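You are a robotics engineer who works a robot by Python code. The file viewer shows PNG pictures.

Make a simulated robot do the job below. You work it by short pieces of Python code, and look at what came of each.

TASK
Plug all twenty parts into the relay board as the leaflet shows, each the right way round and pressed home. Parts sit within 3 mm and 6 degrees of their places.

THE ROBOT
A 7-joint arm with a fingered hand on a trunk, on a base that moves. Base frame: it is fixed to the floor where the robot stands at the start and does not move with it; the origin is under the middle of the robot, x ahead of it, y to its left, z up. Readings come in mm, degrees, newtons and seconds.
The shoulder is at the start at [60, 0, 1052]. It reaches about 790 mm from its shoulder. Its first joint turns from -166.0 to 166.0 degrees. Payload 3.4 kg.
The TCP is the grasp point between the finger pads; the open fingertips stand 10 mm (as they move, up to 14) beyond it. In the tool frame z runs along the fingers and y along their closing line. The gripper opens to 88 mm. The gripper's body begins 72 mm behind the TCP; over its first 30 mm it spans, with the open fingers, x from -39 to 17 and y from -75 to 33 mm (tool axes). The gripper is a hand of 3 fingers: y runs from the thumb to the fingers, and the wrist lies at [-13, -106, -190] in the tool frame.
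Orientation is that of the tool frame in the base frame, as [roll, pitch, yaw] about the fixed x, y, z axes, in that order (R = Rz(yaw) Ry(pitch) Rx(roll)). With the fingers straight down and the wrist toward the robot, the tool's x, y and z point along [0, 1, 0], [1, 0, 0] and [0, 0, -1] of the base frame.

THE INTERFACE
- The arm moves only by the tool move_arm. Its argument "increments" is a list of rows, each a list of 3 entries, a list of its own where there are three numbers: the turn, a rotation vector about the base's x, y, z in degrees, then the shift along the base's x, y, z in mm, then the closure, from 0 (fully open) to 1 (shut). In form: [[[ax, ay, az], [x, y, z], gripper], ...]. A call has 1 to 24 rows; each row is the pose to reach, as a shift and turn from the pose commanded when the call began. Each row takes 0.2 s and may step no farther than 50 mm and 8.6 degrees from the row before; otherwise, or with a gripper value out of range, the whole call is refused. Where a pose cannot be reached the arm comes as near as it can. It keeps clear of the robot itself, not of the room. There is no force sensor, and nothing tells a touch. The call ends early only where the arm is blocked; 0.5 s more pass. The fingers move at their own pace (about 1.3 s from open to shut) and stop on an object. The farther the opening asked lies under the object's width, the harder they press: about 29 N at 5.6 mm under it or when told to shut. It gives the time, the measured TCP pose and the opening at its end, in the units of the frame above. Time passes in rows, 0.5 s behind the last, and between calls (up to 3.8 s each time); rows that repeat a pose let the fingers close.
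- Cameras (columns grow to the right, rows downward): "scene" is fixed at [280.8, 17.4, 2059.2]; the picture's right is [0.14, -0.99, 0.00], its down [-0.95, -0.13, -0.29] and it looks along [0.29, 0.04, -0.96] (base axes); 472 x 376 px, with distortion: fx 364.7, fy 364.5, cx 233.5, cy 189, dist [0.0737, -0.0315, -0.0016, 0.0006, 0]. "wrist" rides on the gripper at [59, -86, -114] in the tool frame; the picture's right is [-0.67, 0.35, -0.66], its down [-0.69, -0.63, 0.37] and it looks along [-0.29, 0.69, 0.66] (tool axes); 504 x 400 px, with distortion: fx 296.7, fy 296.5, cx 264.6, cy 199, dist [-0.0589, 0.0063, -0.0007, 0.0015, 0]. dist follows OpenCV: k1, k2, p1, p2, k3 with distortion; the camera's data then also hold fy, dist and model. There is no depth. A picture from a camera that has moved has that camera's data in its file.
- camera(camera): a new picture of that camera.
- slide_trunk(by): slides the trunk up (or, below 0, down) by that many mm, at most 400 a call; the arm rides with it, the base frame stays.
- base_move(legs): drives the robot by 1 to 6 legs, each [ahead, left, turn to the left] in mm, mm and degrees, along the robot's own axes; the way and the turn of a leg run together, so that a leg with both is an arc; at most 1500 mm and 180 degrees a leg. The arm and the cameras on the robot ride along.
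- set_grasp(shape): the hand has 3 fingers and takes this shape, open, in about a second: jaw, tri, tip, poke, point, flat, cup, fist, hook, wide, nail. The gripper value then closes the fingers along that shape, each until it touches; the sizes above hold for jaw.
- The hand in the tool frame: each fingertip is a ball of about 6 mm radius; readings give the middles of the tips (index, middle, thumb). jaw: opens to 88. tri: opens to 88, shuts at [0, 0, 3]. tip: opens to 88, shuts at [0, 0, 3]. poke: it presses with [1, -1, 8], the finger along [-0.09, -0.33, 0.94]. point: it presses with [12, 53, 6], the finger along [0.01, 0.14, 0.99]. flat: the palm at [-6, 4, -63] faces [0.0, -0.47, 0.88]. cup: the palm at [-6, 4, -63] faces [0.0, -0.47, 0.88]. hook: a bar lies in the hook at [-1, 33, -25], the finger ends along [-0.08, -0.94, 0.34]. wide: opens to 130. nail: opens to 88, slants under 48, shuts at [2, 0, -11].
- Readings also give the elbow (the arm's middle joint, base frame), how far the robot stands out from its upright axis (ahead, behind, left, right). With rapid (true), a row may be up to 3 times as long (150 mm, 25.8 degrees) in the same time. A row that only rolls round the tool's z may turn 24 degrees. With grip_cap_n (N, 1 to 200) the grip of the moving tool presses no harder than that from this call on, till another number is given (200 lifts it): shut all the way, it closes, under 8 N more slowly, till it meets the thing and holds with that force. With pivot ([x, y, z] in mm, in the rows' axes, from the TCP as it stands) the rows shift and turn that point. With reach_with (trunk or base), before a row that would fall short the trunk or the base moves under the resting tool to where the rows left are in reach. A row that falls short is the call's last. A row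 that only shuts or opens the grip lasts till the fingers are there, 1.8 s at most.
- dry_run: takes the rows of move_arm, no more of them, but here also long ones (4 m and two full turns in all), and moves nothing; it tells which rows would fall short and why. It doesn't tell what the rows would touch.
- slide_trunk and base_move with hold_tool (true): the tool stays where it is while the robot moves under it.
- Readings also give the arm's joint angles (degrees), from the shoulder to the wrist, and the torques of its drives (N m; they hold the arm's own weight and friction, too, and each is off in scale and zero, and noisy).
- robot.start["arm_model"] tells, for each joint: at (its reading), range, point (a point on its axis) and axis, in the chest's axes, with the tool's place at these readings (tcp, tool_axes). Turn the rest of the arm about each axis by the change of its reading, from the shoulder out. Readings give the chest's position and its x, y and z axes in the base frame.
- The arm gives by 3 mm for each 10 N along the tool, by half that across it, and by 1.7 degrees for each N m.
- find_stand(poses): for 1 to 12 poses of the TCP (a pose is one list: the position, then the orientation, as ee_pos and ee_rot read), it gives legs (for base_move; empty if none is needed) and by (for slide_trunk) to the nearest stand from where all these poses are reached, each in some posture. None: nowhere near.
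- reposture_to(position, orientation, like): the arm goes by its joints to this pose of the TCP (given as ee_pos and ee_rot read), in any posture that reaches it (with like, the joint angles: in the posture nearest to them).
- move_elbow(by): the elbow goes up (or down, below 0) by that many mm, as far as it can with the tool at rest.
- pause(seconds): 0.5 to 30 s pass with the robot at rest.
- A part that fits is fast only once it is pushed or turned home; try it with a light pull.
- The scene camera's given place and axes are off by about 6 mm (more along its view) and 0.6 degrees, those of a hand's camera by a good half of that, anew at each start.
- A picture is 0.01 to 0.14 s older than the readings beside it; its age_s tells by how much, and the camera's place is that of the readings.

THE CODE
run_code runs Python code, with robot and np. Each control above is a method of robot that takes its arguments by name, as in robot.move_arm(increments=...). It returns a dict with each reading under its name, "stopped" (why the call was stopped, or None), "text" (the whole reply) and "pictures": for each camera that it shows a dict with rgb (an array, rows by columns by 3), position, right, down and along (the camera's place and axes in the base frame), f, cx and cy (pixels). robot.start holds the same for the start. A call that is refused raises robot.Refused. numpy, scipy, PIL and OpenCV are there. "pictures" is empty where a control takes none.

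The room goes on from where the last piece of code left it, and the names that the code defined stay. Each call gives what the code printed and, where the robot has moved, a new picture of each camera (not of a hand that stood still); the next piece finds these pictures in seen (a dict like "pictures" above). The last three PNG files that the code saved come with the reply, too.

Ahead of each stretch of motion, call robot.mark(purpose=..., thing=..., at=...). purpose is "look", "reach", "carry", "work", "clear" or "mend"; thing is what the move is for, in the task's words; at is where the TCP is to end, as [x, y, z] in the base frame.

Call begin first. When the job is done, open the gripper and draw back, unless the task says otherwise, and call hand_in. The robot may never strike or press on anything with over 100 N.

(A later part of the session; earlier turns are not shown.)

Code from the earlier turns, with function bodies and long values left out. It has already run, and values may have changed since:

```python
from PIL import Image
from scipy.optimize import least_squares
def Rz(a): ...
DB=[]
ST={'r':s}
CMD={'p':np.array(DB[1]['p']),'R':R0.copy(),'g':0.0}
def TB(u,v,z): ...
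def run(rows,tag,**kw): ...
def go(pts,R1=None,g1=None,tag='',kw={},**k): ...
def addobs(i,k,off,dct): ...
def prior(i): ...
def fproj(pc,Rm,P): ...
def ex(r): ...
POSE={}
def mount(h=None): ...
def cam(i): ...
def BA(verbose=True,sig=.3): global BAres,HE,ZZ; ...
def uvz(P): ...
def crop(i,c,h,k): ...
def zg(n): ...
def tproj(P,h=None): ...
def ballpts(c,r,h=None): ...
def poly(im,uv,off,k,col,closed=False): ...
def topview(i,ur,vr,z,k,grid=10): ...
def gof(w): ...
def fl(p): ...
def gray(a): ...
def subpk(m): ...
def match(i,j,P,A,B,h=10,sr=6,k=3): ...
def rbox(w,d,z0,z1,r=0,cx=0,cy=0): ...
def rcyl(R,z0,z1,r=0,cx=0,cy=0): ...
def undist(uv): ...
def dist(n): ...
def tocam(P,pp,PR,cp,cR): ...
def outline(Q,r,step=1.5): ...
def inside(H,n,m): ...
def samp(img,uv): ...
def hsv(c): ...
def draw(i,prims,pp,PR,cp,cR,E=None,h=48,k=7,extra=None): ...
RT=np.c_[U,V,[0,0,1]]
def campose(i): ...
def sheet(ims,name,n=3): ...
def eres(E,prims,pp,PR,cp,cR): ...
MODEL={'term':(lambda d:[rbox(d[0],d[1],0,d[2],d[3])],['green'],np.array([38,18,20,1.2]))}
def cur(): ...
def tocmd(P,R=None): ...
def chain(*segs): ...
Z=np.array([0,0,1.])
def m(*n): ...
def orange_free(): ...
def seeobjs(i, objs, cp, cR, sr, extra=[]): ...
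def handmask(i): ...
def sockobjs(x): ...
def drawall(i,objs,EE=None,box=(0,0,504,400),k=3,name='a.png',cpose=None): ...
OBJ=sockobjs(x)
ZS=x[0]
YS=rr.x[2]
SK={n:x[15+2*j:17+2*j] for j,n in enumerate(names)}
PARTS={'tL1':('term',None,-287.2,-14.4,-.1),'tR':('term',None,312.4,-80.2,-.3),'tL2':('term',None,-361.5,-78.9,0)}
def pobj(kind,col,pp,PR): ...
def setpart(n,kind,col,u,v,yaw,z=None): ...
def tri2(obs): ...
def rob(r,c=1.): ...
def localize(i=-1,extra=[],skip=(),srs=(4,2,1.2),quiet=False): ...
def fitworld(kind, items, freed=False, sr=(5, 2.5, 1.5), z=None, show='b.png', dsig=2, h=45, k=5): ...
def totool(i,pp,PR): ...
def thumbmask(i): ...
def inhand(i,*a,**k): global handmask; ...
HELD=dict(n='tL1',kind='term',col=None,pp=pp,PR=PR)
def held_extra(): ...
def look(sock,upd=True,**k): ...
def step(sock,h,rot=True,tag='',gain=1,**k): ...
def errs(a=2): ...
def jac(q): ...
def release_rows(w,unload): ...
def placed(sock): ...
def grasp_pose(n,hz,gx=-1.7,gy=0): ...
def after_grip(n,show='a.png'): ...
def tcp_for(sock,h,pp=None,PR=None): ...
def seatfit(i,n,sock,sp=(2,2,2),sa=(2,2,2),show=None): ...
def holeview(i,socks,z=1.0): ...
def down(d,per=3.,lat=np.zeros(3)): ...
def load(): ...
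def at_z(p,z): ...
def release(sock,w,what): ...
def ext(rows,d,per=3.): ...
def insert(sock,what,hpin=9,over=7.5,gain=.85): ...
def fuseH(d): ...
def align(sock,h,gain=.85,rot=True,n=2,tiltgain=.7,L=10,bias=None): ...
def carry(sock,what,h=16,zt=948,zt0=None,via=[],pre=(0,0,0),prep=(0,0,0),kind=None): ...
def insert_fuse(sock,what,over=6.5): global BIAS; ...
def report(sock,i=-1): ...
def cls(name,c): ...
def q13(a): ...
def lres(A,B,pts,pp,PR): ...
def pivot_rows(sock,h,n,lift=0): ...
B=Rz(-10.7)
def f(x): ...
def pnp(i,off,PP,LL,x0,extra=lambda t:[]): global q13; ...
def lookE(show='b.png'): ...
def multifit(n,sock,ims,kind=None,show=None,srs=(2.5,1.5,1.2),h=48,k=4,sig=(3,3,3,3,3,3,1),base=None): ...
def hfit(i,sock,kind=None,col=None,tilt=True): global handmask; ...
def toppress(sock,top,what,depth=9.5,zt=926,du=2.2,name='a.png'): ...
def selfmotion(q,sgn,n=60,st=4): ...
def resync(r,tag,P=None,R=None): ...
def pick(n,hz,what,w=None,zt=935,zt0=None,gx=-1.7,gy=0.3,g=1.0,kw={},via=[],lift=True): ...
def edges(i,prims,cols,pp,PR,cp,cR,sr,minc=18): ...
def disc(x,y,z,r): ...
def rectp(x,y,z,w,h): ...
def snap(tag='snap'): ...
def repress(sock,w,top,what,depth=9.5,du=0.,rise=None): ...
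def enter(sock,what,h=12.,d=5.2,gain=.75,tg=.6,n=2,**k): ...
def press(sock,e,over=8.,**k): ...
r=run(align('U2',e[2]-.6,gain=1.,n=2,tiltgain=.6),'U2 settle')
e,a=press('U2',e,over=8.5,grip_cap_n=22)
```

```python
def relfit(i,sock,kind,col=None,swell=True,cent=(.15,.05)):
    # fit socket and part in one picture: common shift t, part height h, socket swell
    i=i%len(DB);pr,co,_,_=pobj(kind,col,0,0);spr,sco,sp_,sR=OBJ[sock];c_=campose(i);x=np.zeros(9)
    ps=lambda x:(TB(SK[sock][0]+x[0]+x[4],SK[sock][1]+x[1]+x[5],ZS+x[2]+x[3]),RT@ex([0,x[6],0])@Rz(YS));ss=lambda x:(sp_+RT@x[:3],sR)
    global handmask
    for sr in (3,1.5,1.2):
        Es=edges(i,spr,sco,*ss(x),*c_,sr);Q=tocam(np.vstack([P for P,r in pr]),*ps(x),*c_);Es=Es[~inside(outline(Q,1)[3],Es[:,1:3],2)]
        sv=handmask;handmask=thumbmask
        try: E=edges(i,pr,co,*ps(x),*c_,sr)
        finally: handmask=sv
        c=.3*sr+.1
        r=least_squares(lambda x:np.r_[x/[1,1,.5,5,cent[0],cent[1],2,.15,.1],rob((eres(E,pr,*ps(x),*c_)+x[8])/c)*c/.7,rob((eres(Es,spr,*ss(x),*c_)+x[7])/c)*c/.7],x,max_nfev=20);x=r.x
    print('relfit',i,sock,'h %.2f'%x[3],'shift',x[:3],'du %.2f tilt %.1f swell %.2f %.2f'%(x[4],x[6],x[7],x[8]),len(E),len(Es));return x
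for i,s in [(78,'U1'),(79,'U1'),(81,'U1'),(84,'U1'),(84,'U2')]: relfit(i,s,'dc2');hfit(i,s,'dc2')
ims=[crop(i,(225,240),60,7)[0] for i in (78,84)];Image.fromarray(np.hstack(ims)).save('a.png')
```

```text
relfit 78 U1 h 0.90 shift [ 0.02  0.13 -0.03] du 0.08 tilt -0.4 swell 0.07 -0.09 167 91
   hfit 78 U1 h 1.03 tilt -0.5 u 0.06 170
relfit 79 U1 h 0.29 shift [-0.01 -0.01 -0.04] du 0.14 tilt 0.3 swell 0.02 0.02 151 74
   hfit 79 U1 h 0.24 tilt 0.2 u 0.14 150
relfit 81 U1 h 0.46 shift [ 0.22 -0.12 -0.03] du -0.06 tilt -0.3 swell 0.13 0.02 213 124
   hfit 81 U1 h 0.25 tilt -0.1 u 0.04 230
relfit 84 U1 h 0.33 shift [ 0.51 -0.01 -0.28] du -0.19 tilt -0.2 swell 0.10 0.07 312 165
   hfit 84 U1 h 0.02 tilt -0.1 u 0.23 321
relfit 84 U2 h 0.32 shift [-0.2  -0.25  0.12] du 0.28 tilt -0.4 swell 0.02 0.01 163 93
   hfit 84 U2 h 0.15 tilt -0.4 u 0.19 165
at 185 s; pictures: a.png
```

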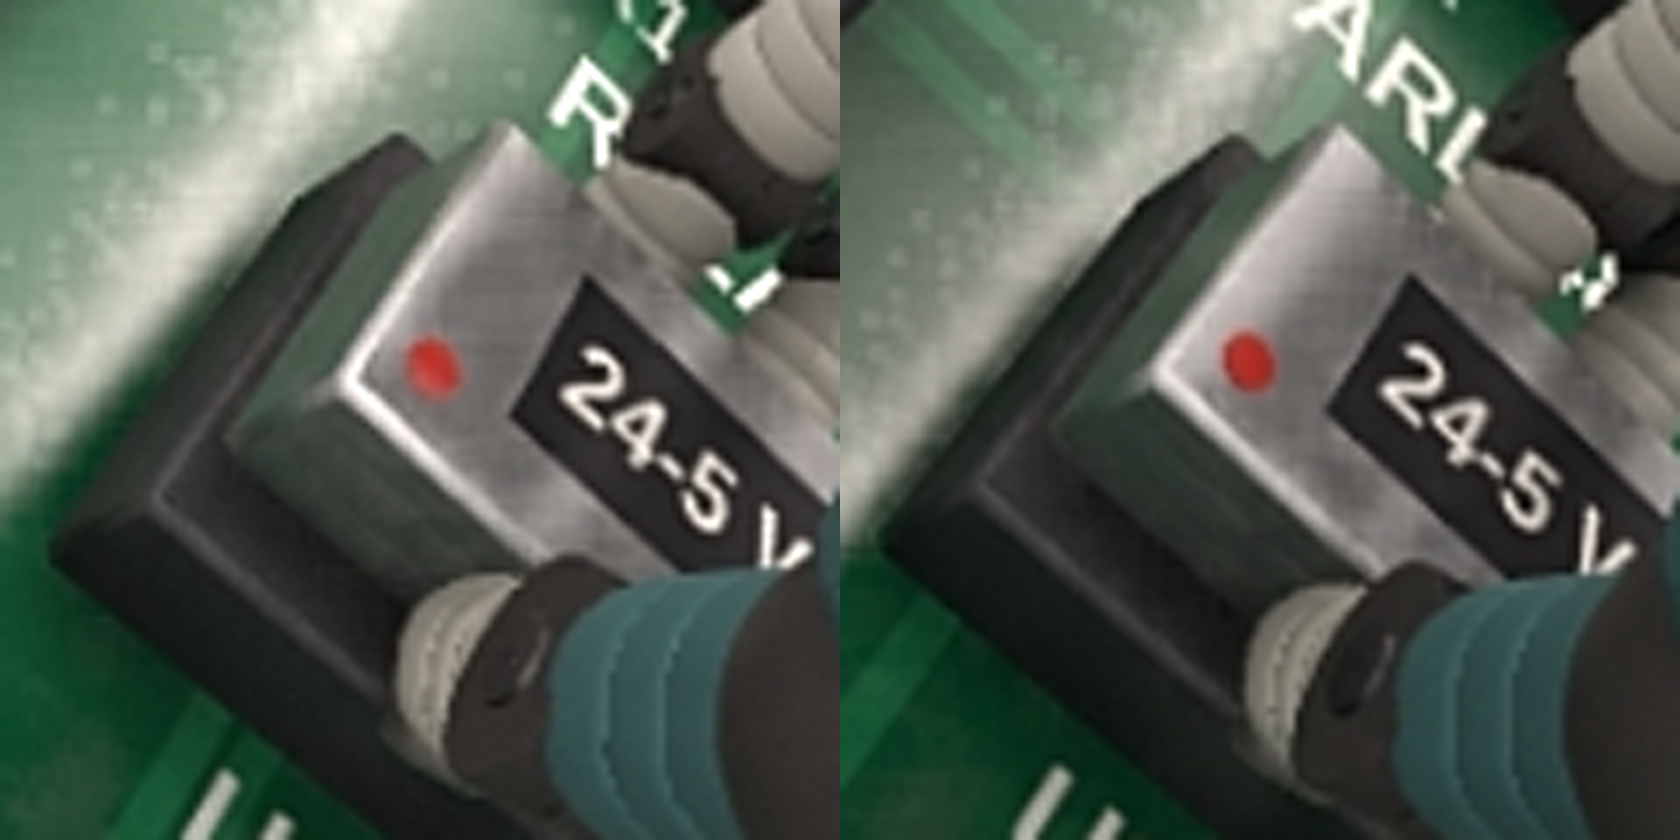

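```python
un=max(1.,load()[2]+.7);placed('U2');c=CMD['p']
robot.mark(purpose='clear',thing='converter U2',at=fl(at_z(c,925)))
P,R=grasp_pose('oL',29.,-1.7,.3);dB=B@[72,12,0];G=at_z(P-dB,935)
rows=chain(*release_rows(43,un),([at_z(c,930),G],R,None,dict(v0=10,acc=14,v1=10,rad=[22],rspan=(.2,.8))))
t=robot.dry_run(increments=rows)['text'];print(t[:60]);assert t.startswith('every row')
run(rows[:2],'release U2')
robot.mark(purpose='reach',thing='orange relay K1',at=fl(P))
r=go([at_z(c,930),G],R,tag='toward oL',v0=10,acc=14,v1=10,rad=[22],rspan=(.2,.8));localize(-1)
r=robot.base_move(legs=[[72,12,0]]);print(r['text']);resync(r,'stand B');EE=localize(-1,srs=(8,4,2,1.2));drawall(len(DB)-1,{n:OBJ[n] for n in EE},EE,k=2)
```

```text
every row is in reach
fingertips at the last pose, as now be
85 release U2 t 186.4 pos [612.7, 103.5, 891.9] rot [180.0, -2.1, 80.5] open 41.6 q [44.2, 29.5, 55.7, 120.1, -84.5, 21.3, 75.3] stopped None
   rows 2 meas-cmd [-0.69  0.16  1.41] cam-cmd [-0.62  0.37 -1.  ] rot [ 0.15 -0.03 -0.1 ] tq [0.17, -6.48, 2.52, -3.84, -0.12, -0.13, 0.02]
86 toward oL t 188.5 pos [630.6, 319.3, 935.3] rot [-179.8, 0.2, 79.4] open 41.6 q [6.3, 37.5, 57.5, 100.7, -78.3, 52.4, 87.4] stopped None
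   rows 8 meas-cmd [ 0.1  -0.65  0.3 ] cam-cmd [0.72 0.32 0.57] rot [-0.16  0.23  0.12] tq [-0.23, -7.72, 2.91, -3.96, -0.38, -0.1, 0.05]
loc 86 d [-0.18  0.09 -0.59  0.01 -0.15 -0.05] uvz [-276.79  -21.03  934.84] rot [ 0.03 -0.17  0.21] K2:19/0.15 U1:65/0.14 U2:17/0.23 X2:25/0.15 X3:30/0.21 cL:81/0.25 oL:78/0.18 bL:106/0.13 dL:46/0.45 dR:35/0.19
time_s: 189.8
ee_pos: [702.8, 318.7, 935.6]
ee_rot: [-179.8, 0.1, 79.4]
opening: 41.6
shape: jaw
fingertips: [[5.9, 27.0, 4.2], [-10.5, 27.1, 3.3], [0.5, -28.5, 1.9]]
joint angles: [6.3, 37.4, 57.5, 100.7, -78.3, 52.3, 87.5]
joint torques: [0.2, -7.95, 3.24, -4.16, -0.28, -0.01, 0.01]
elbow: [405.0, 109.0, 1247.0]
trunk travel left (down, up): [-524.0, 66.0]
robot x, y, heading: [176.4, 140.2, -10.9]
stands out: [543.0, 260.0, 348.0, 277.0]
chest position: [174.6, 142.5, 1051.3]
chest axes: [[0.9829, -0.1844, -0.0001], [0.1844, 0.9829, -0.0009], [0.0002, 0.0009, 1.0]]
87 stand B t 189.8 pos [702.8, 318.7, 935.6] rot [-179.8, 0.1, 79.4] open 41.6 q [6.3, 37.4, 57.5, 100.7, -78.3, 52.3, 87.5] stopped None
loc 87 d [ 1.05  0.46 -0.06 -0.   -0.01 -0.04] uvz [-289.25   51.3   934.61] rot [-0.14 -0.14  0.24] X1:60/0.17 X2:62/0.13 X3:22/0.12 cL:91/0.32 oL:92/0.13 bL:71/0.32
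at 190 s; pictures: scene, wrist, a.png
```

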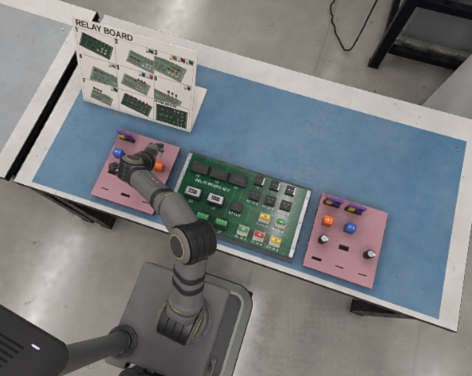

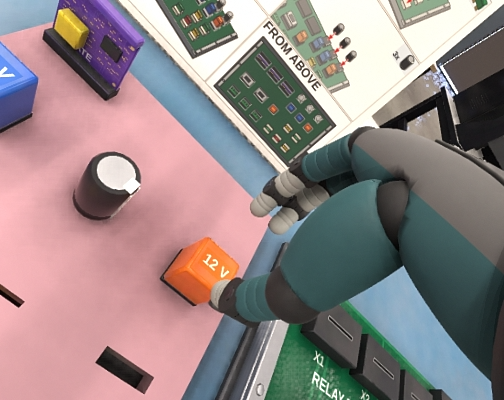

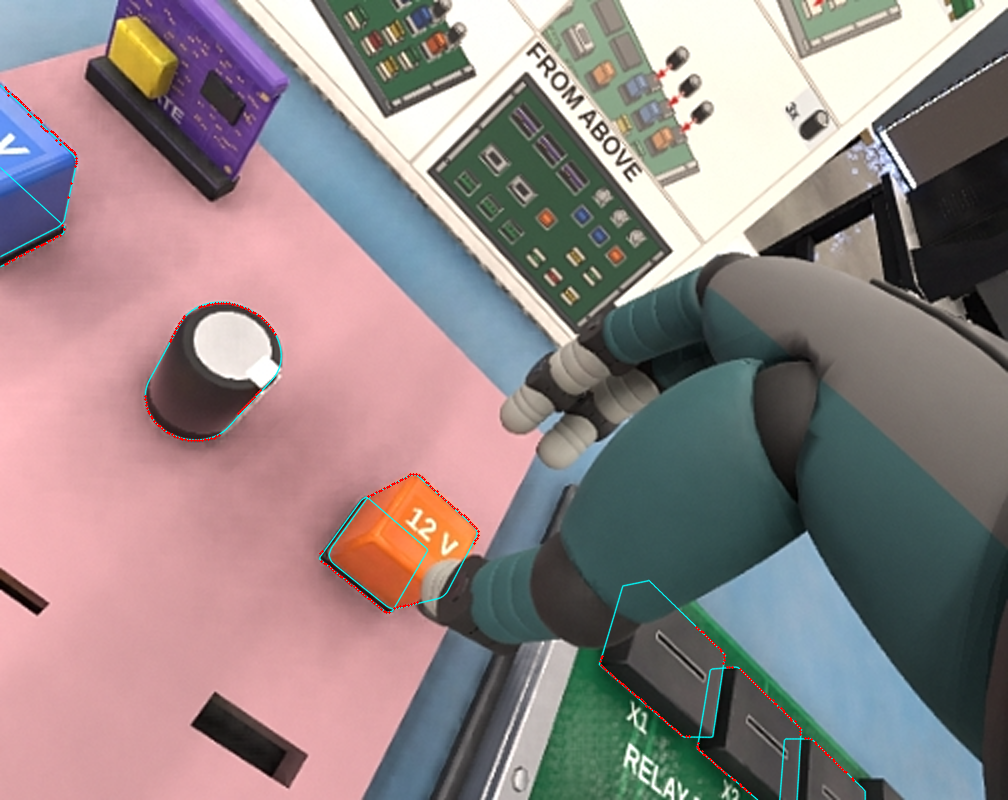

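```python
o=np.array([174.6,142.5,1051.4])
def visible(n,ims=None,maxd=330):
    out=[]
    for i in (ims or sorted(POSE)):
        c_=campose(i);pr,co,pp,PR=OBJ[n];Q=tocam(np.vstack([P for P,r in pr]),pp,PR,*c_)
        if Q[:,2].min()<30: continue
        nn=Q[:,:2]/Q[:,2:]
        if np.abs(nn).max()>1: continue
        uv=dist(nn)
        if uv[:,0].min()<3 or uv[:,0].max()>500 or uv[:,1].min()<3 or uv[:,1].max()>396: continue
        if handmask(i)[uv[:,1].astype(int),uv[:,0].astype(int)].mean()>.2: continue
        d=np.linalg.norm(Q.mean(0))
        if d<maxd: out.append((i,int(d)))
    return out
for n in ['oL','bL','oR','bR','cL','cR1','cR2']: print(n,visible(n))
ims=[]
for n,i in [('oL',87),('oL',86),('oL',73),('oR',80)]:
    pr,co,pp,PR=OBJ[n];c=fproj(*campose(i),pp+[0,0,17]);ims.append(crop(i,c,55,7)[0])
sheet(ims,'a.png',2)
```

```text
oL [(26, 250), (71, 277), (86, 239), (87, 201)]
bL [(15, 244), (32, 250), (50, 189)]
oR [(21, 251), (33, 287), (34, 284), (35, 281), (36, 276), (44, 244), (66, 288), (67, 286), (80, 190)]
bR [(38, 245), (44, 250)]
cL [(4, 288), (5, 212), (6, 185), (15, 247), (26, 241), (71, 290), (86, 231), (87, 187)]
cR1 [(44, 185), (45, 281), (46, 280), (47, 277), (80, 137)]
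cR2 [(80, 188)]
at 190 s; pictures: a.png
```

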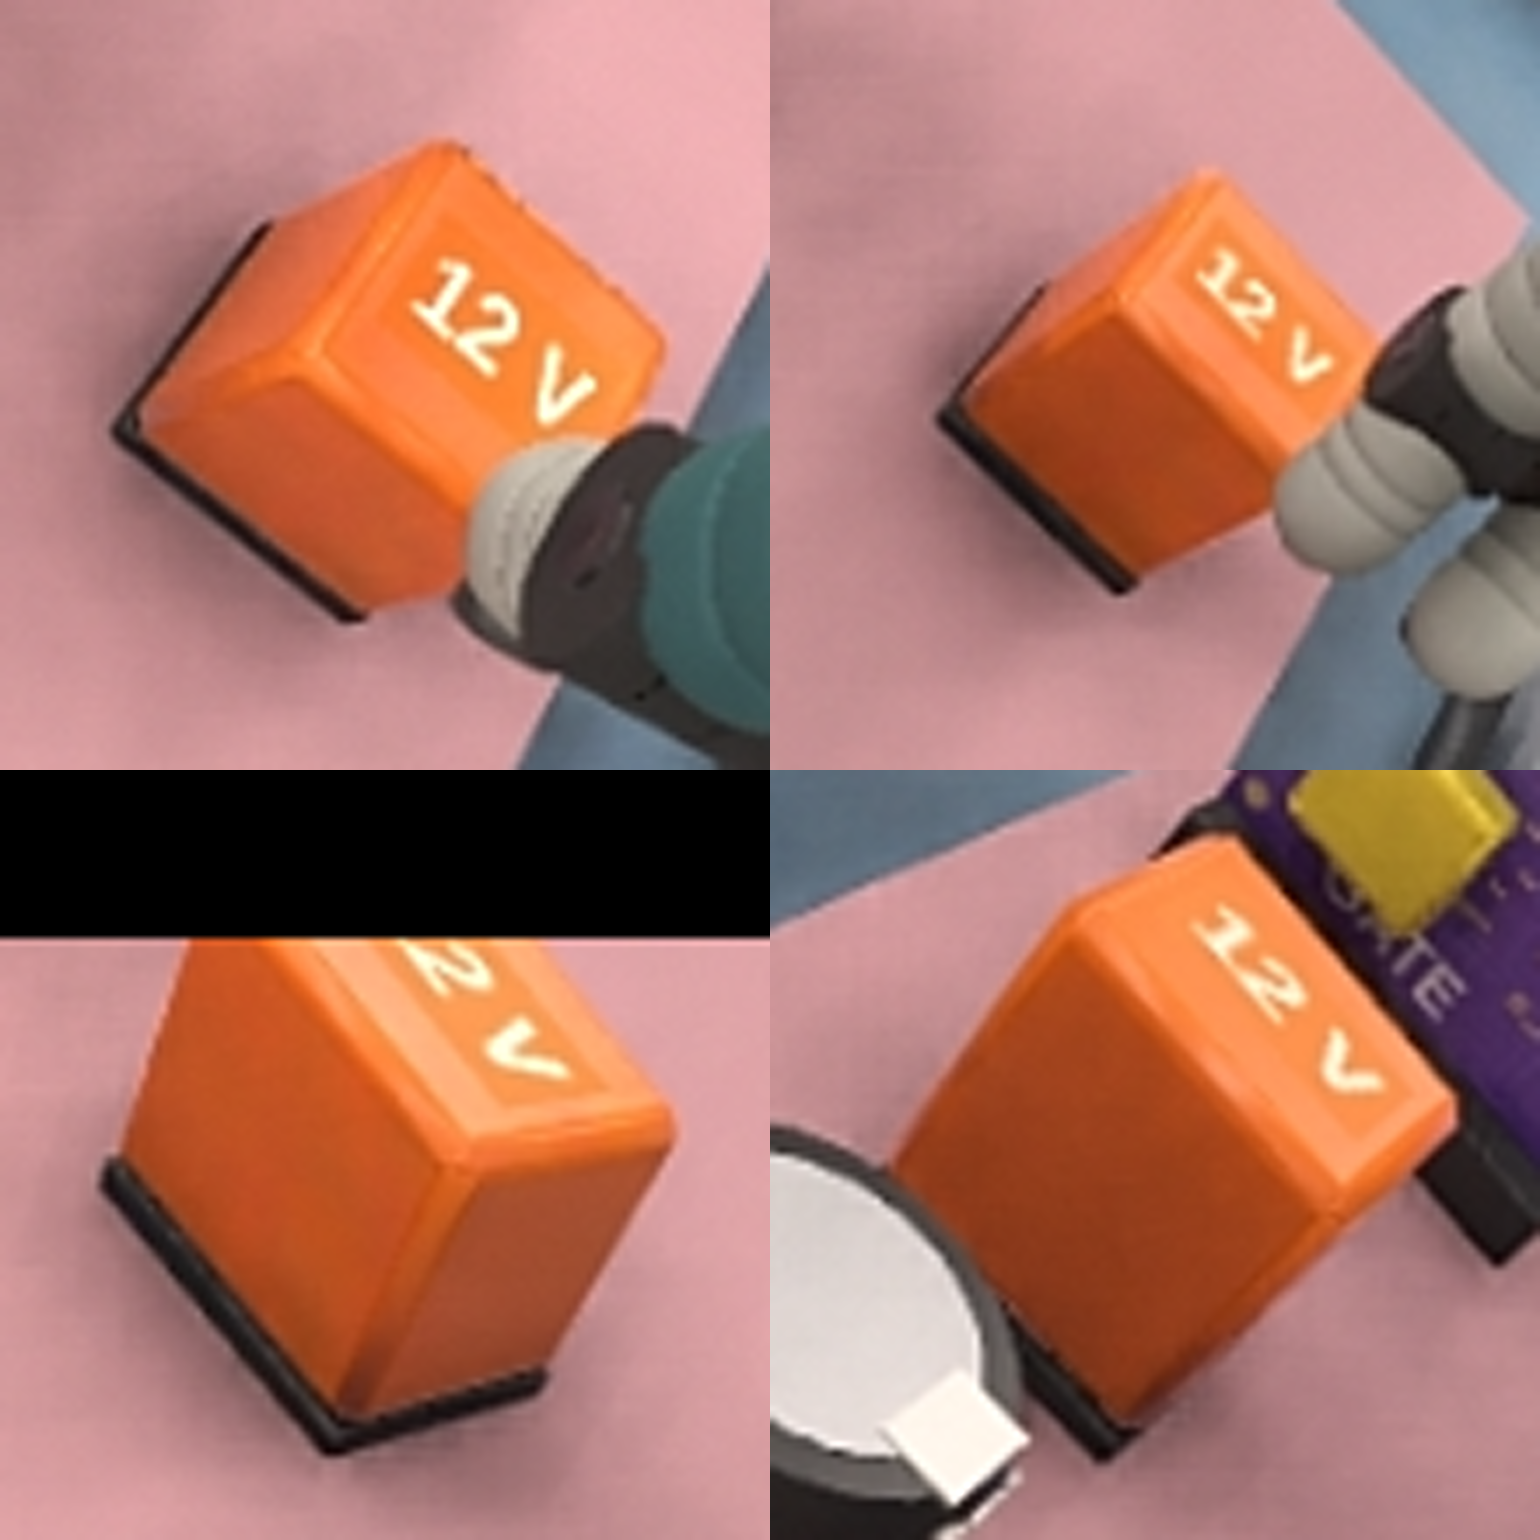

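```python
MODEL['relay']=(lambda d:[rbox(d[0],d[1],d[7],d[2],d[6]),rbox(d[3],d[4],0,d[5],0)],['col','black'],np.array([29.69,26.91,35.4,29.09,25.18,3.0,3.11,2.]))
it=lambda n,ims:(n,PARTS[n][1],*PARTS[n][2:5],ims)
fitworld('relay',[it('oL',[26,73,74,76,79,86,87]),it('bL',[15,50,86]),it('oR',[21,44,80])],freed=True,sr=(2.5,1.5,1.2),h=50,k=4)
```

```text
relay dims [29.72 25.91 35.6  29.31 25.33  3.36  2.51  1.97] z 859.88 oL/26:78/0.16 oL/73:119/0.08 oL/74:126/0.08 oL/76:135/0.08 oL/79:138/0.10 oL/86:77/0.10 oL/87:90/0.18 bL/15:118/0.15 bL/50:145/0.16 bL/86:102/0.14 oR/21:76/0.23 oR/44:73/0.14 oR/80:123/0.15
   oL [-287.17   50.96   -0.23]
   bL [-436.96   51.2     0.31]
   oR [312.72  49.74   0.38]
at 190 s; pictures: b.png
```

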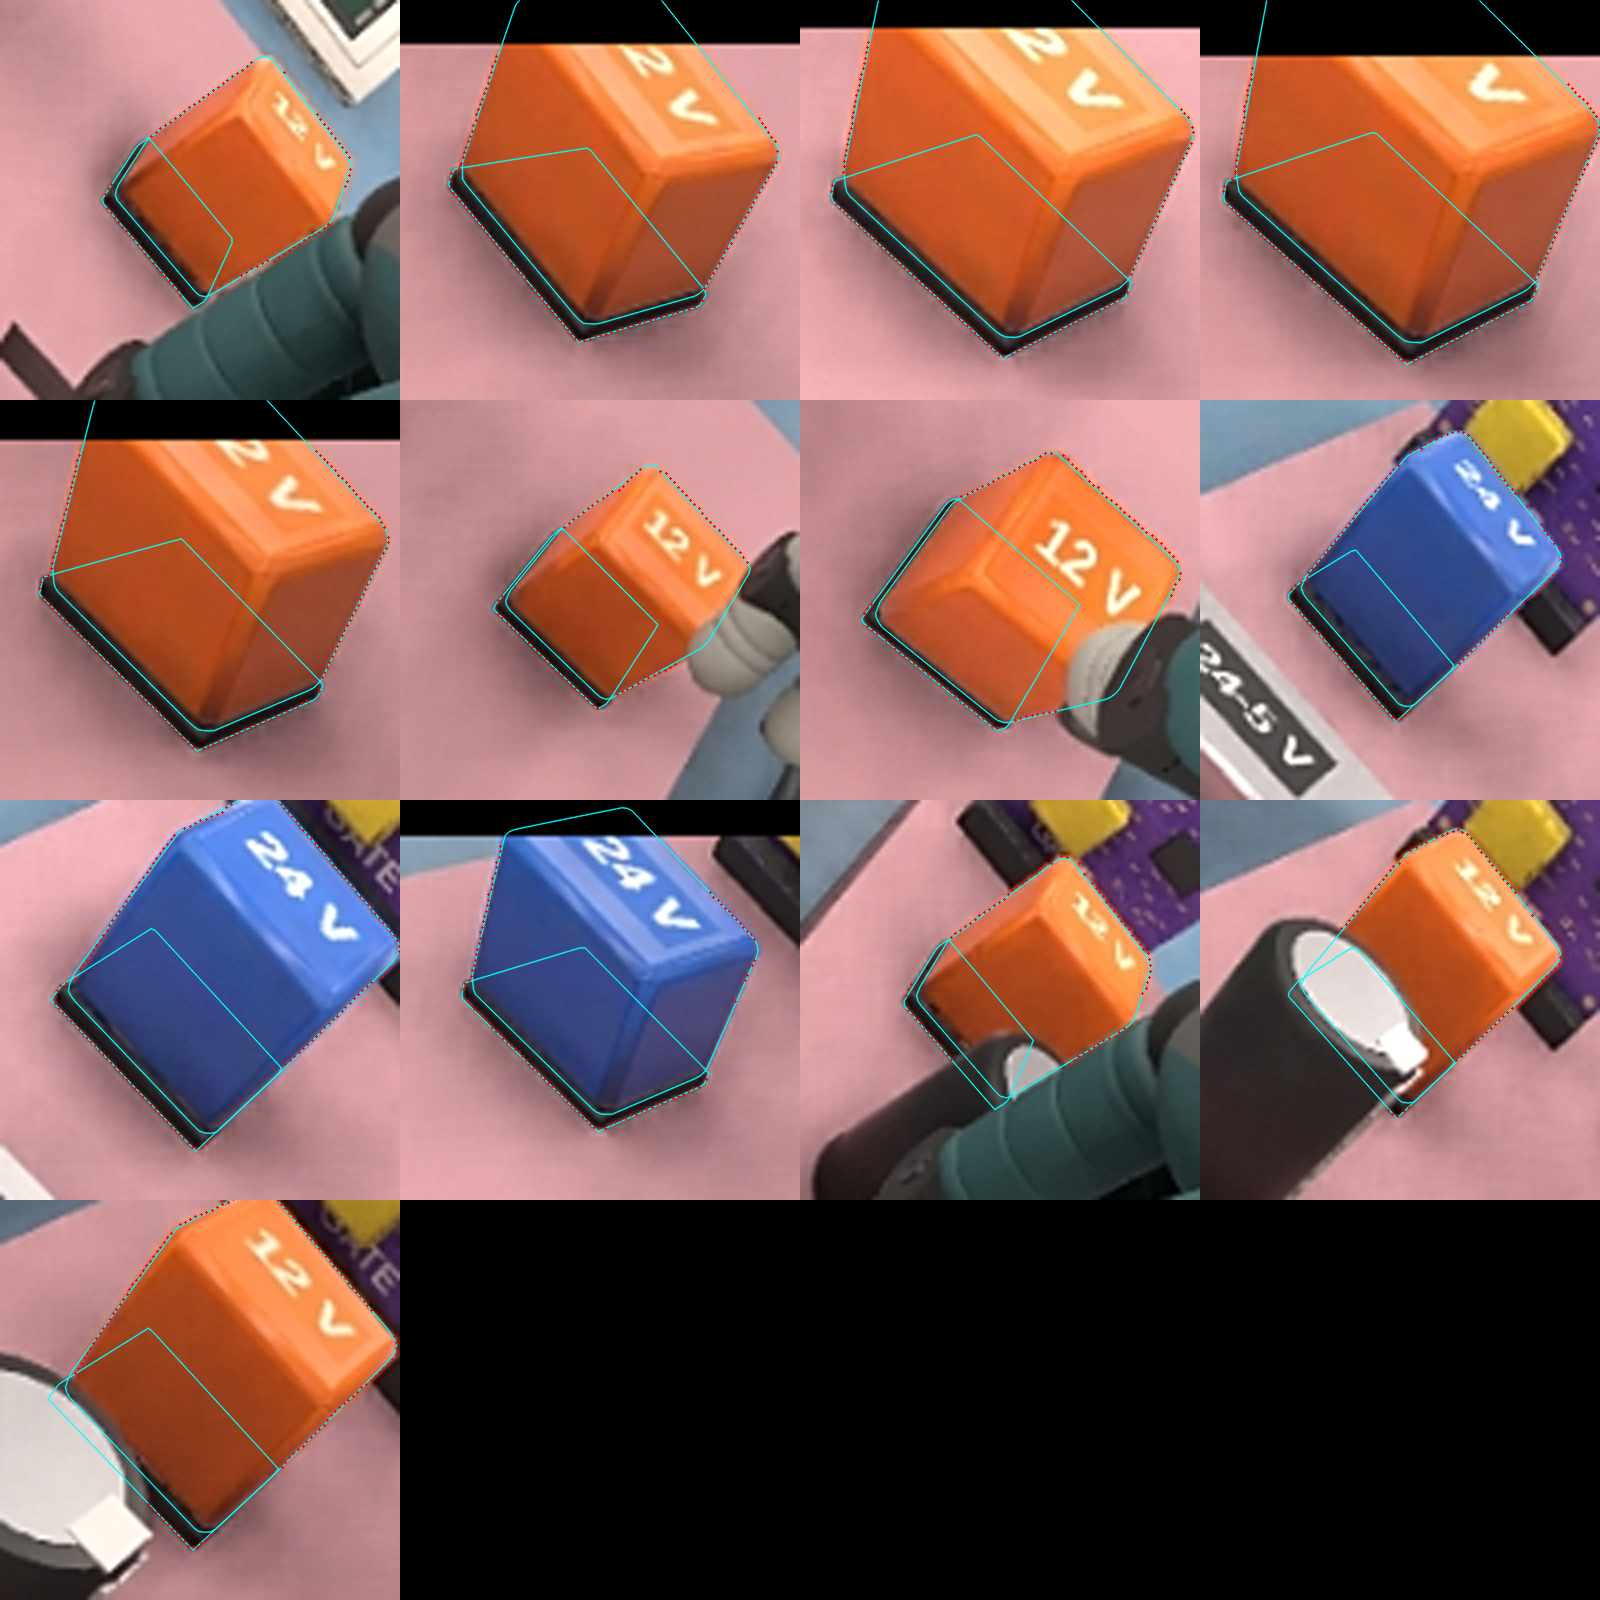

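```python
k_,c_,u_,v_,y_=PARTS['bR'];setpart('bR',k_,c_,u_,v_,y_)
localize(-1);print(load());OFF=RT@(load()+[0,.4,-.7])
def pick_direct(n,hz,what,w=None,gx=-1.7,gy=.3,kw={}):
    P,R=grasp_pose(n,hz,gx,gy);robot.mark(purpose='reach',thing=what,at=fl(P));G=P-OFF
    rows=chain(([G+Z*18,G],R,None if w is None else gof(w),dict(v0=10,acc=14,v1=3,rad=[8],hold=1,rspan=(0,.6),gspan=(0,.4))),(None,None,1.0,{}))
    t=robot.dry_run(increments=rows)['text']
    if not t.startswith('every row'): print(t);raise Exception('reach')
    r=run(rows,'grip '+n,**kw);print(r['fingertips']);after_grip(n,'c.png')
pick_direct('oL',28.5,'orange relay K1',kw=dict(grip_cap_n=14));print(load())
```

```text
loc 87 d [ 0.99  0.5  -0.1  -0.03 -0.01 -0.03] uvz [-289.28   51.23  934.57] rot [-0.13 -0.17  0.24] X1:60/0.14 X2:62/0.13 X3:22/0.11 cL:89/0.42 oL:91/0.12 bL:69/0.17
[-0.28  1.38 -0.5 ]
88 grip oL t 192.8 pos [702.5, 317.5, 889.8] rot [-179.9, 0.1, 79.4] open 21.3 q [2.7, 41.3, 52.0, 102.5, -85.2, 49.2, 94.6] stopped None
   rows 5 meas-cmd [ 0.88 -1.    0.2 ] cam-cmd [ 1.11 -1.16  0.09] rot [-0.08  0.12  0.12] tq [-0.04, -8.92, 3.42, -3.7, -0.24, -0.02, 0.02]
[[4.4, 15.2, 3.1], [-8.9, 16.3, 1.8], [-0.1, -18.0, 1.5]]
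loc 88 d [ 1.15  0.47  0.3   0.03 -0.05 -0.03] uvz [-288.39   51.1   890.05] rot [ 0.01 -0.09  0.26] X1:80/0.10 X2:30/0.12 cL:119/0.40 bL:65/0.11
H0 [-1.18 -0.15 30.15]
inhand 88 d [-0.37 -1.65  0.19 -1.36  0.29 -1.71] sd [0.15 0.27 0.27 0.44 0.33 0.36] base at [-1.4  -1.11 30.34] n 107 med 0.08
[0.2  2.21 0.45]
at 193 s; pictures: scene, wrist, c.png
```

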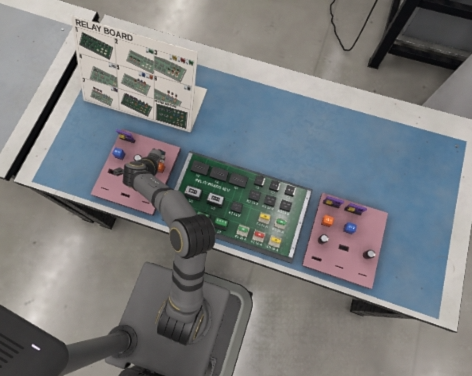

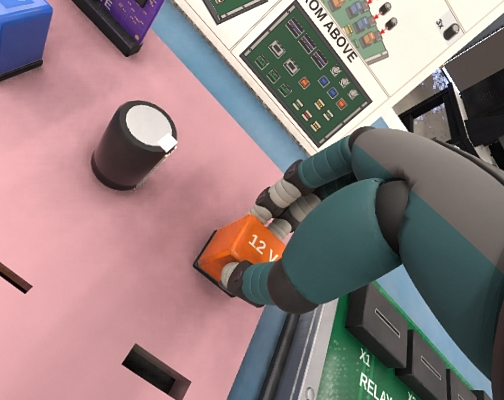

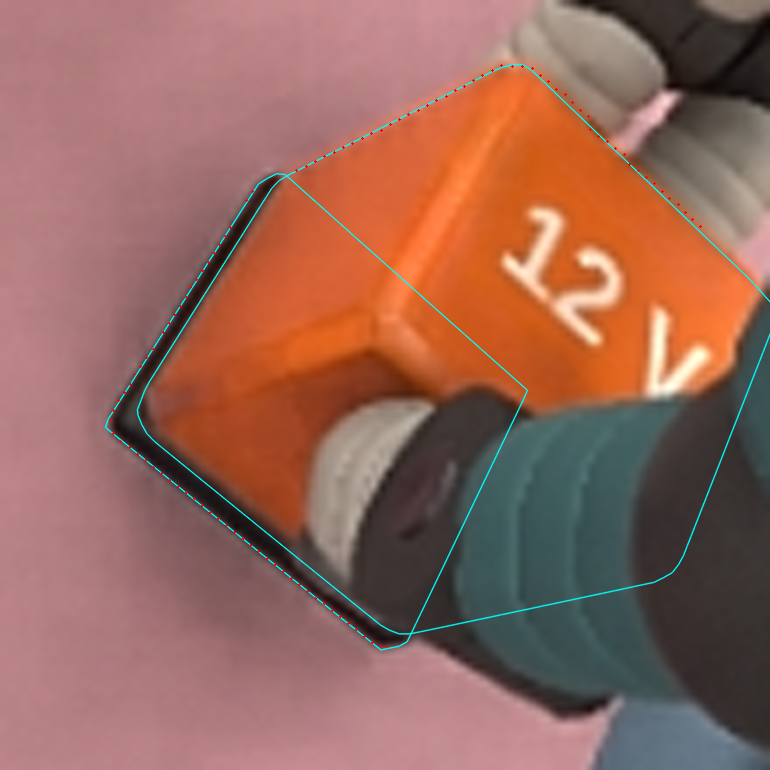

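```python
e,a=carry('K1','orange relay K1',h=16,zt=958,zt0=952,pre=(-.7,0,-.8));print(load(),ST['r']['fingertips'])
```

```text
89 hover K1 t 196.0 pos [600.0, 31.4, 925.4] rot [-179.4, -0.1, 78.8] open 19.9 q [96.6, 18.9, 92.4, 135.3, -58.8, 15.2, 43.7] stopped None
   rows 12 meas-cmd [-0.26 -1.56 -0.26] cam-cmd [-0.97 -0.83 -3.77] rot [ 0.17 -0.13 -0.05] tq [0.04, -1.98, 1.81, -4.13, 0.0, -0.37, 0.05]
inhand 89 d [ 0.81 -0.07  0.02  0.18 -1.32  1.21] sd [0.19 0.35 0.35 0.58 0.46 0.57] base at [-1.31 -1.65 30.29] n 78 med 0.1
loc 89 d [-0.69  1.53  0.49 -0.11 -0.12  0.06] uvz [ 10.72   0.97 924.13] rot [-0.39 -0.01 -0.29] F1:29/0.18 F4:85/0.16 F5:11/0.10 J2:45/0.36 J3:104/0.57 K1:53/0.45 K3:19/0.12 K4:78/0.17 U1:54/0.21 U2:140/0.47 X1:121/0.15 X2:169/0.11 X3:146/0.19 oR:15/0.28 tR:33/0.19 gL1:15/0.21 yL:28/0.18 dL:49/0.35 dR:108/0.40
  part-socket K1 [-0.63 -0.52 14.69] tip [-0.41 -0.5 ] tilt/yaw [ 0.12 -1.26 -1.17]
   h if centred 13.56
[-0.08 -1.34 -1.52] [[5.3, 14.9, 3.7], [-8.9, 16.3, 1.8], [2.3, -18.4, 1.5]]
at 196 s; pictures: scene, wrist, a.png
```

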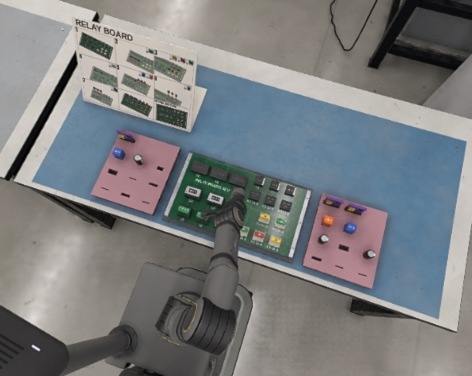

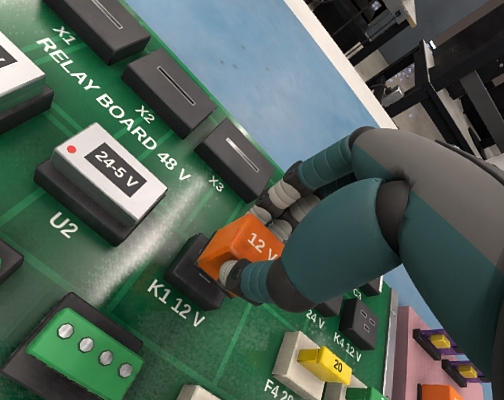

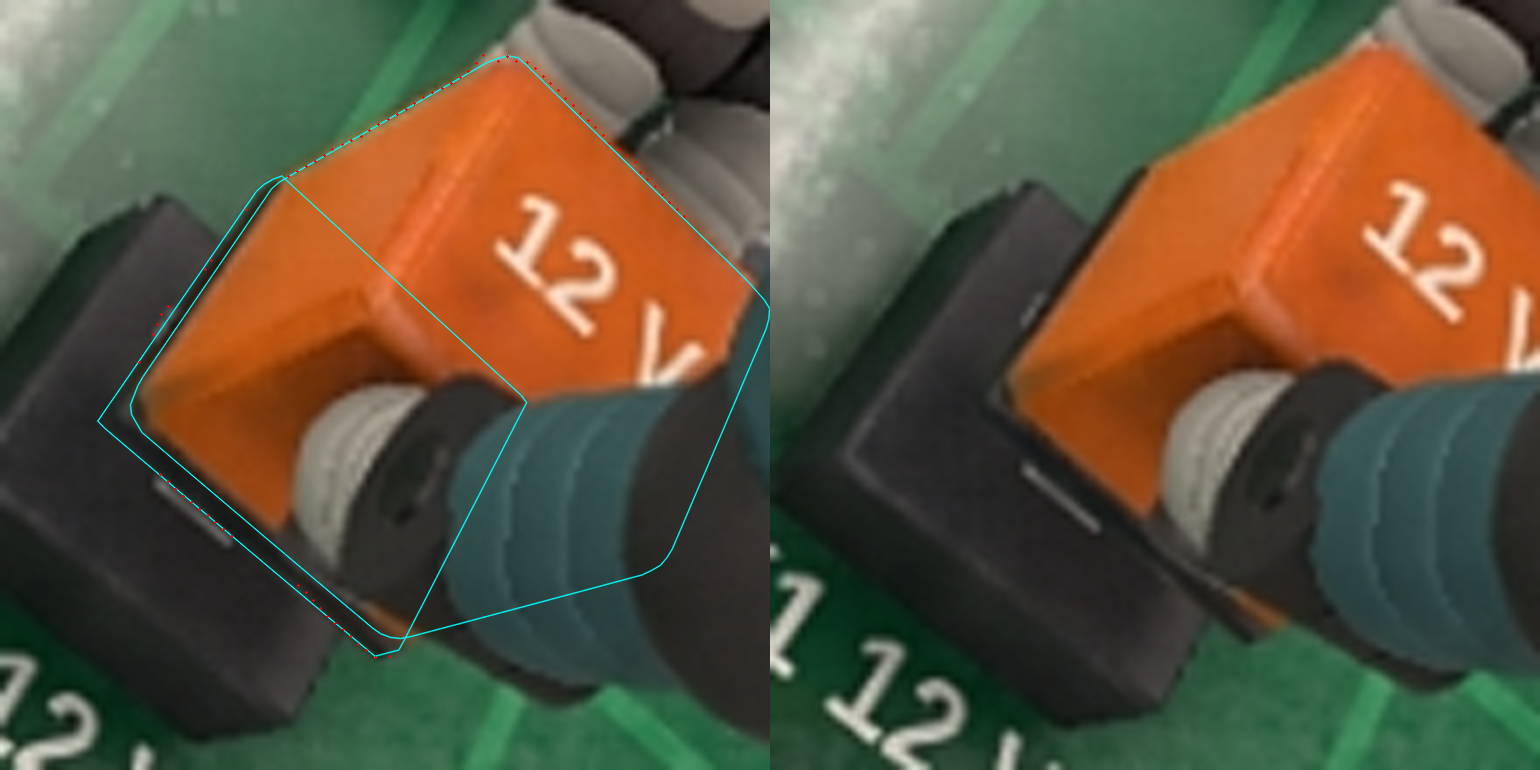

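```python
def rbody(w,d,z0,z1,r,rb=None):
    P=[]
    for sx,sy,a0 in((1,1,0),(-1,1,90),(-1,-1,180),(1,-1,270)):
        c=np.array([sx*(w/2-r),sy*(d/2-r)])
        for a in np.radians(a0+np.array([0,22.5,45,67.5,90])):
            n=np.array([np.cos(a),np.sin(a)]);P.append([*(c+r*n),z0])
            for el in np.radians([0,25,50,75]): P.append([*(c+r*np.cos(el)*n),z1-r+r*np.sin(el)])
        P.append([*c,z1])
    return np.array(P),0
MODEL['relay2']=(lambda d:[rbody(d[0],d[1],d[3],d[2],d[4])],['col'],np.array([29.7,25.9,35.6,4.,2.5]))
sv={n:(PARTS[n],OBJ.get(n)) for n in ['oL','bL','oR']}
it=lambda n,ims:(n,PARTS[n][1],*PARTS[n][2:5],ims)
fitworld('relay2',[it('oL',[26,73,74,76,79,86,87]),it('bL',[15,50,86]),it('oR',[21,44,80])],freed=True,sr=(2.5,1.5,1.2),h=50,k=4)
for n,(a_,b_) in sv.items():
    PARTS[n]=a_
    if b_ is None: OBJ.pop(n)
    else: OBJ[n]=b_
pp,PR,im0=inhand(88,'relay2','orange',*HELD['H0'],sp=(1,1.5,.3),sa=(1.5,1,1.5))
pp,PR,im=inhand(89,'relay2','orange',pp,PR,sp=(1,1,.3),sa=(2,2,2));Image.fromarray(np.hstack([im0,im])).save('a.png')
```

```text
relay2 dims [29.8  25.7  35.62  5.36  2.45] z 859.9 oL/26:89/0.17 oL/73:112/0.08 oL/74:121/0.11 oL/76:127/0.13 oL/79:134/0.13 oL/86:93/0.17 oL/87:111/0.18 bL/15:123/0.17 bL/50:150/0.25 bL/86:79/0.18 oR/21:84/0.24 oR/44:80/0.15 oR/80:153/0.28
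   oL [-287.08   50.86    0.07]
   bL [-436.99   51.24    0.46]
   oR [312.7   49.77   0.26]
inhand 88 d [-0.27 -1.73 -0.03 -0.04  0.52 -1.04] sd [0.14 0.27 0.27 0.65 0.38 0.48] base at [-1.2  -1.84 30.13] n 92 med 0.11
inhand 89 d [ 0.77 -0.13 -0.04  0.11 -2.11  1.75] sd [0.15 0.26 0.27 0.64 0.45 0.46] base at [-1.37 -2.07 30.03] n 94 med 0.13
at 196 s; pictures: b.png, a.png
```

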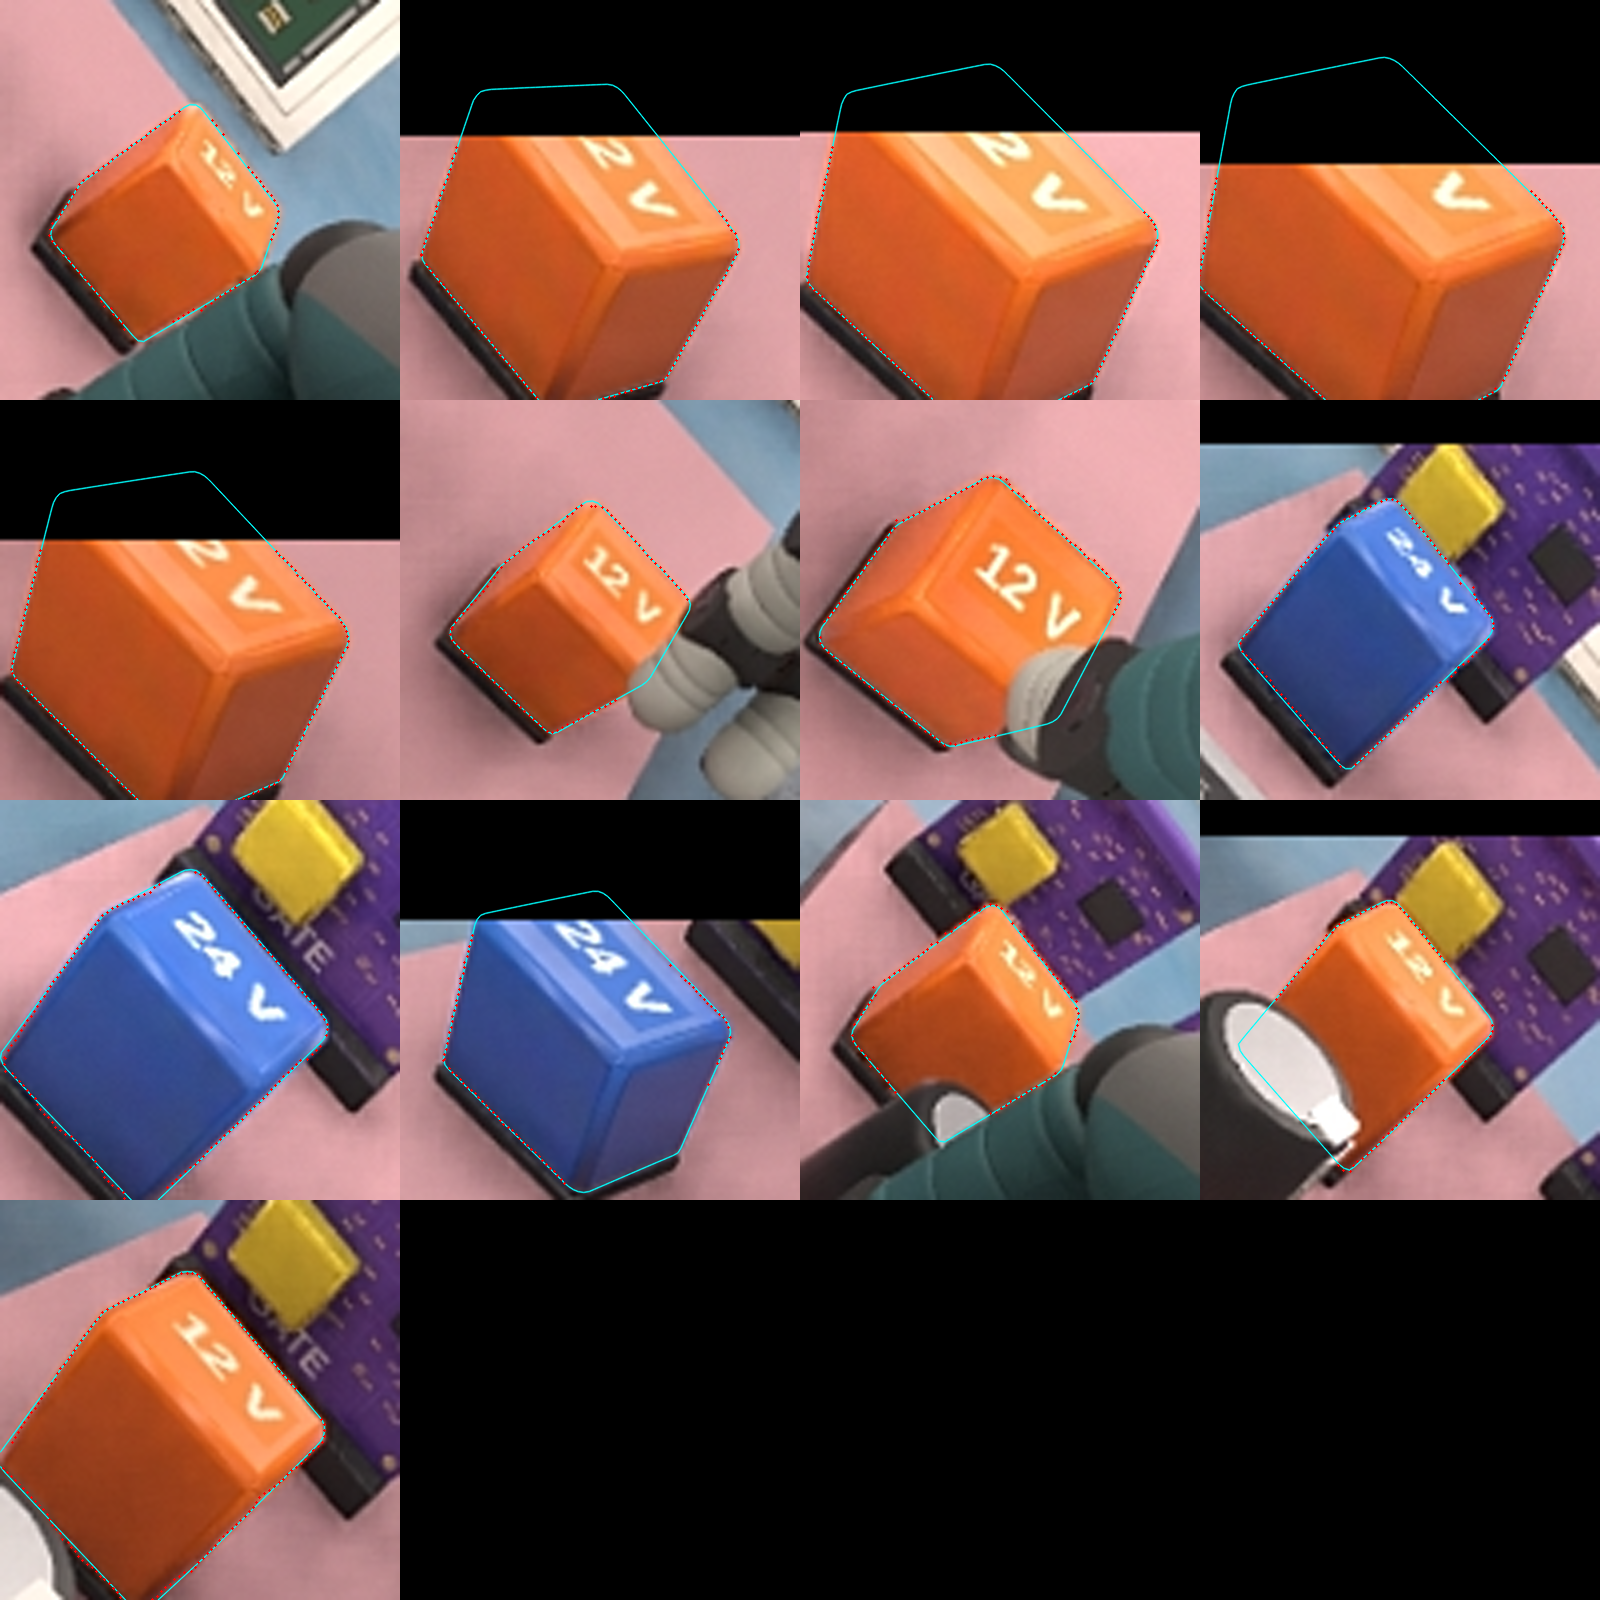

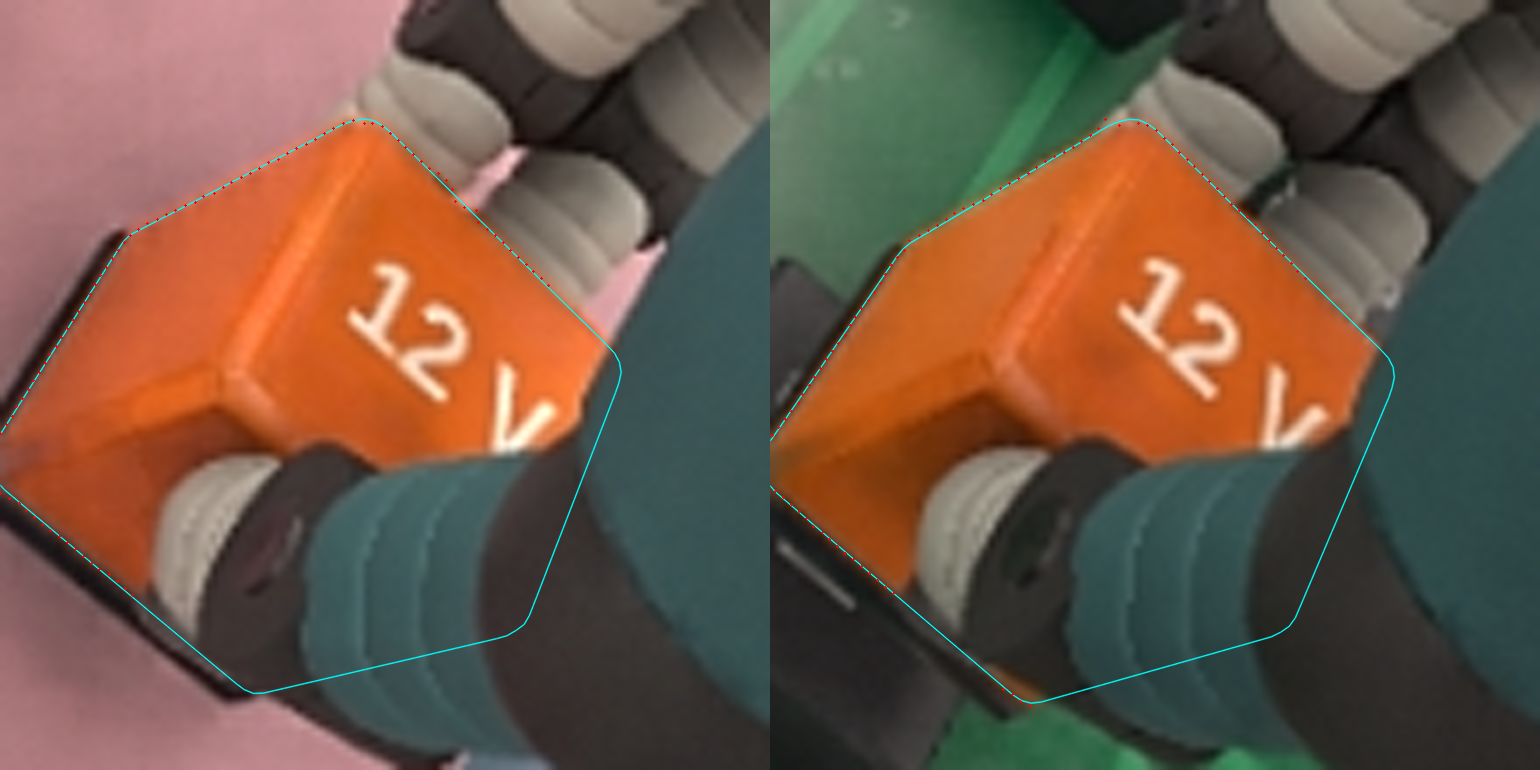

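```python
ppA,PRA,_=inhand(88,'relay','orange',*HELD['H0'],sp=(1,1.5,.3),sa=(1.5,1,1.5))
for z0 in (5.36,4.8,4.2,3.6):
    d=MODEL['relay2'][2].copy();d[3]=z0;MODEL['relay3']=(MODEL['relay2'][0],['col'],d)
    print(z0,end=' ');inhand(88,'relay3','orange',*HELD['H0'],sp=(1,1.5,.3),sa=(1.5,1,1.5))
sheet(holeview(81,['K1'])+holeview(79,['K1'])+holeview(89,['K1'])+holeview(81,['K2'])+holeview(89,['K4'])+holeview(71,['K2']),'a.png',3)
```

```text
inhand 88 d [-0.34 -1.72  0.12 -1.47  0.26 -1.7 ] sd [0.15 0.28 0.28 0.44 0.33 0.36] base at [-1.38 -1.14 30.27] n 107 med 0.08
5.36 inhand 88 d [-0.26 -1.73 -0.03 -0.    0.49 -1.  ] sd [0.14 0.27 0.27 0.65 0.38 0.48] base at [-1.2  -1.85 30.13] n 91 med 0.12
4.8 inhand 88 d [-0.35 -1.62  0.06 -0.91  0.16 -1.15] sd [0.15 0.27 0.27 0.6  0.37 0.47] base at [-1.45 -1.31 30.22] n 92 med 0.1
4.2 inhand 88 d [-0.43 -1.5   0.15 -1.73 -0.2  -1.29] sd [0.15 0.27 0.27 0.56 0.36 0.48] base at [-1.7  -0.8  30.28] n 92 med 0.11
3.6 inhand 88 d [-0.51 -1.4   0.2  -2.52 -0.5  -1.45] sd [0.15 0.27 0.28 0.54 0.35 0.48] base at [-1.91 -0.32 30.32] n 92 med 0.12
at 196 s; pictures: a.png
```

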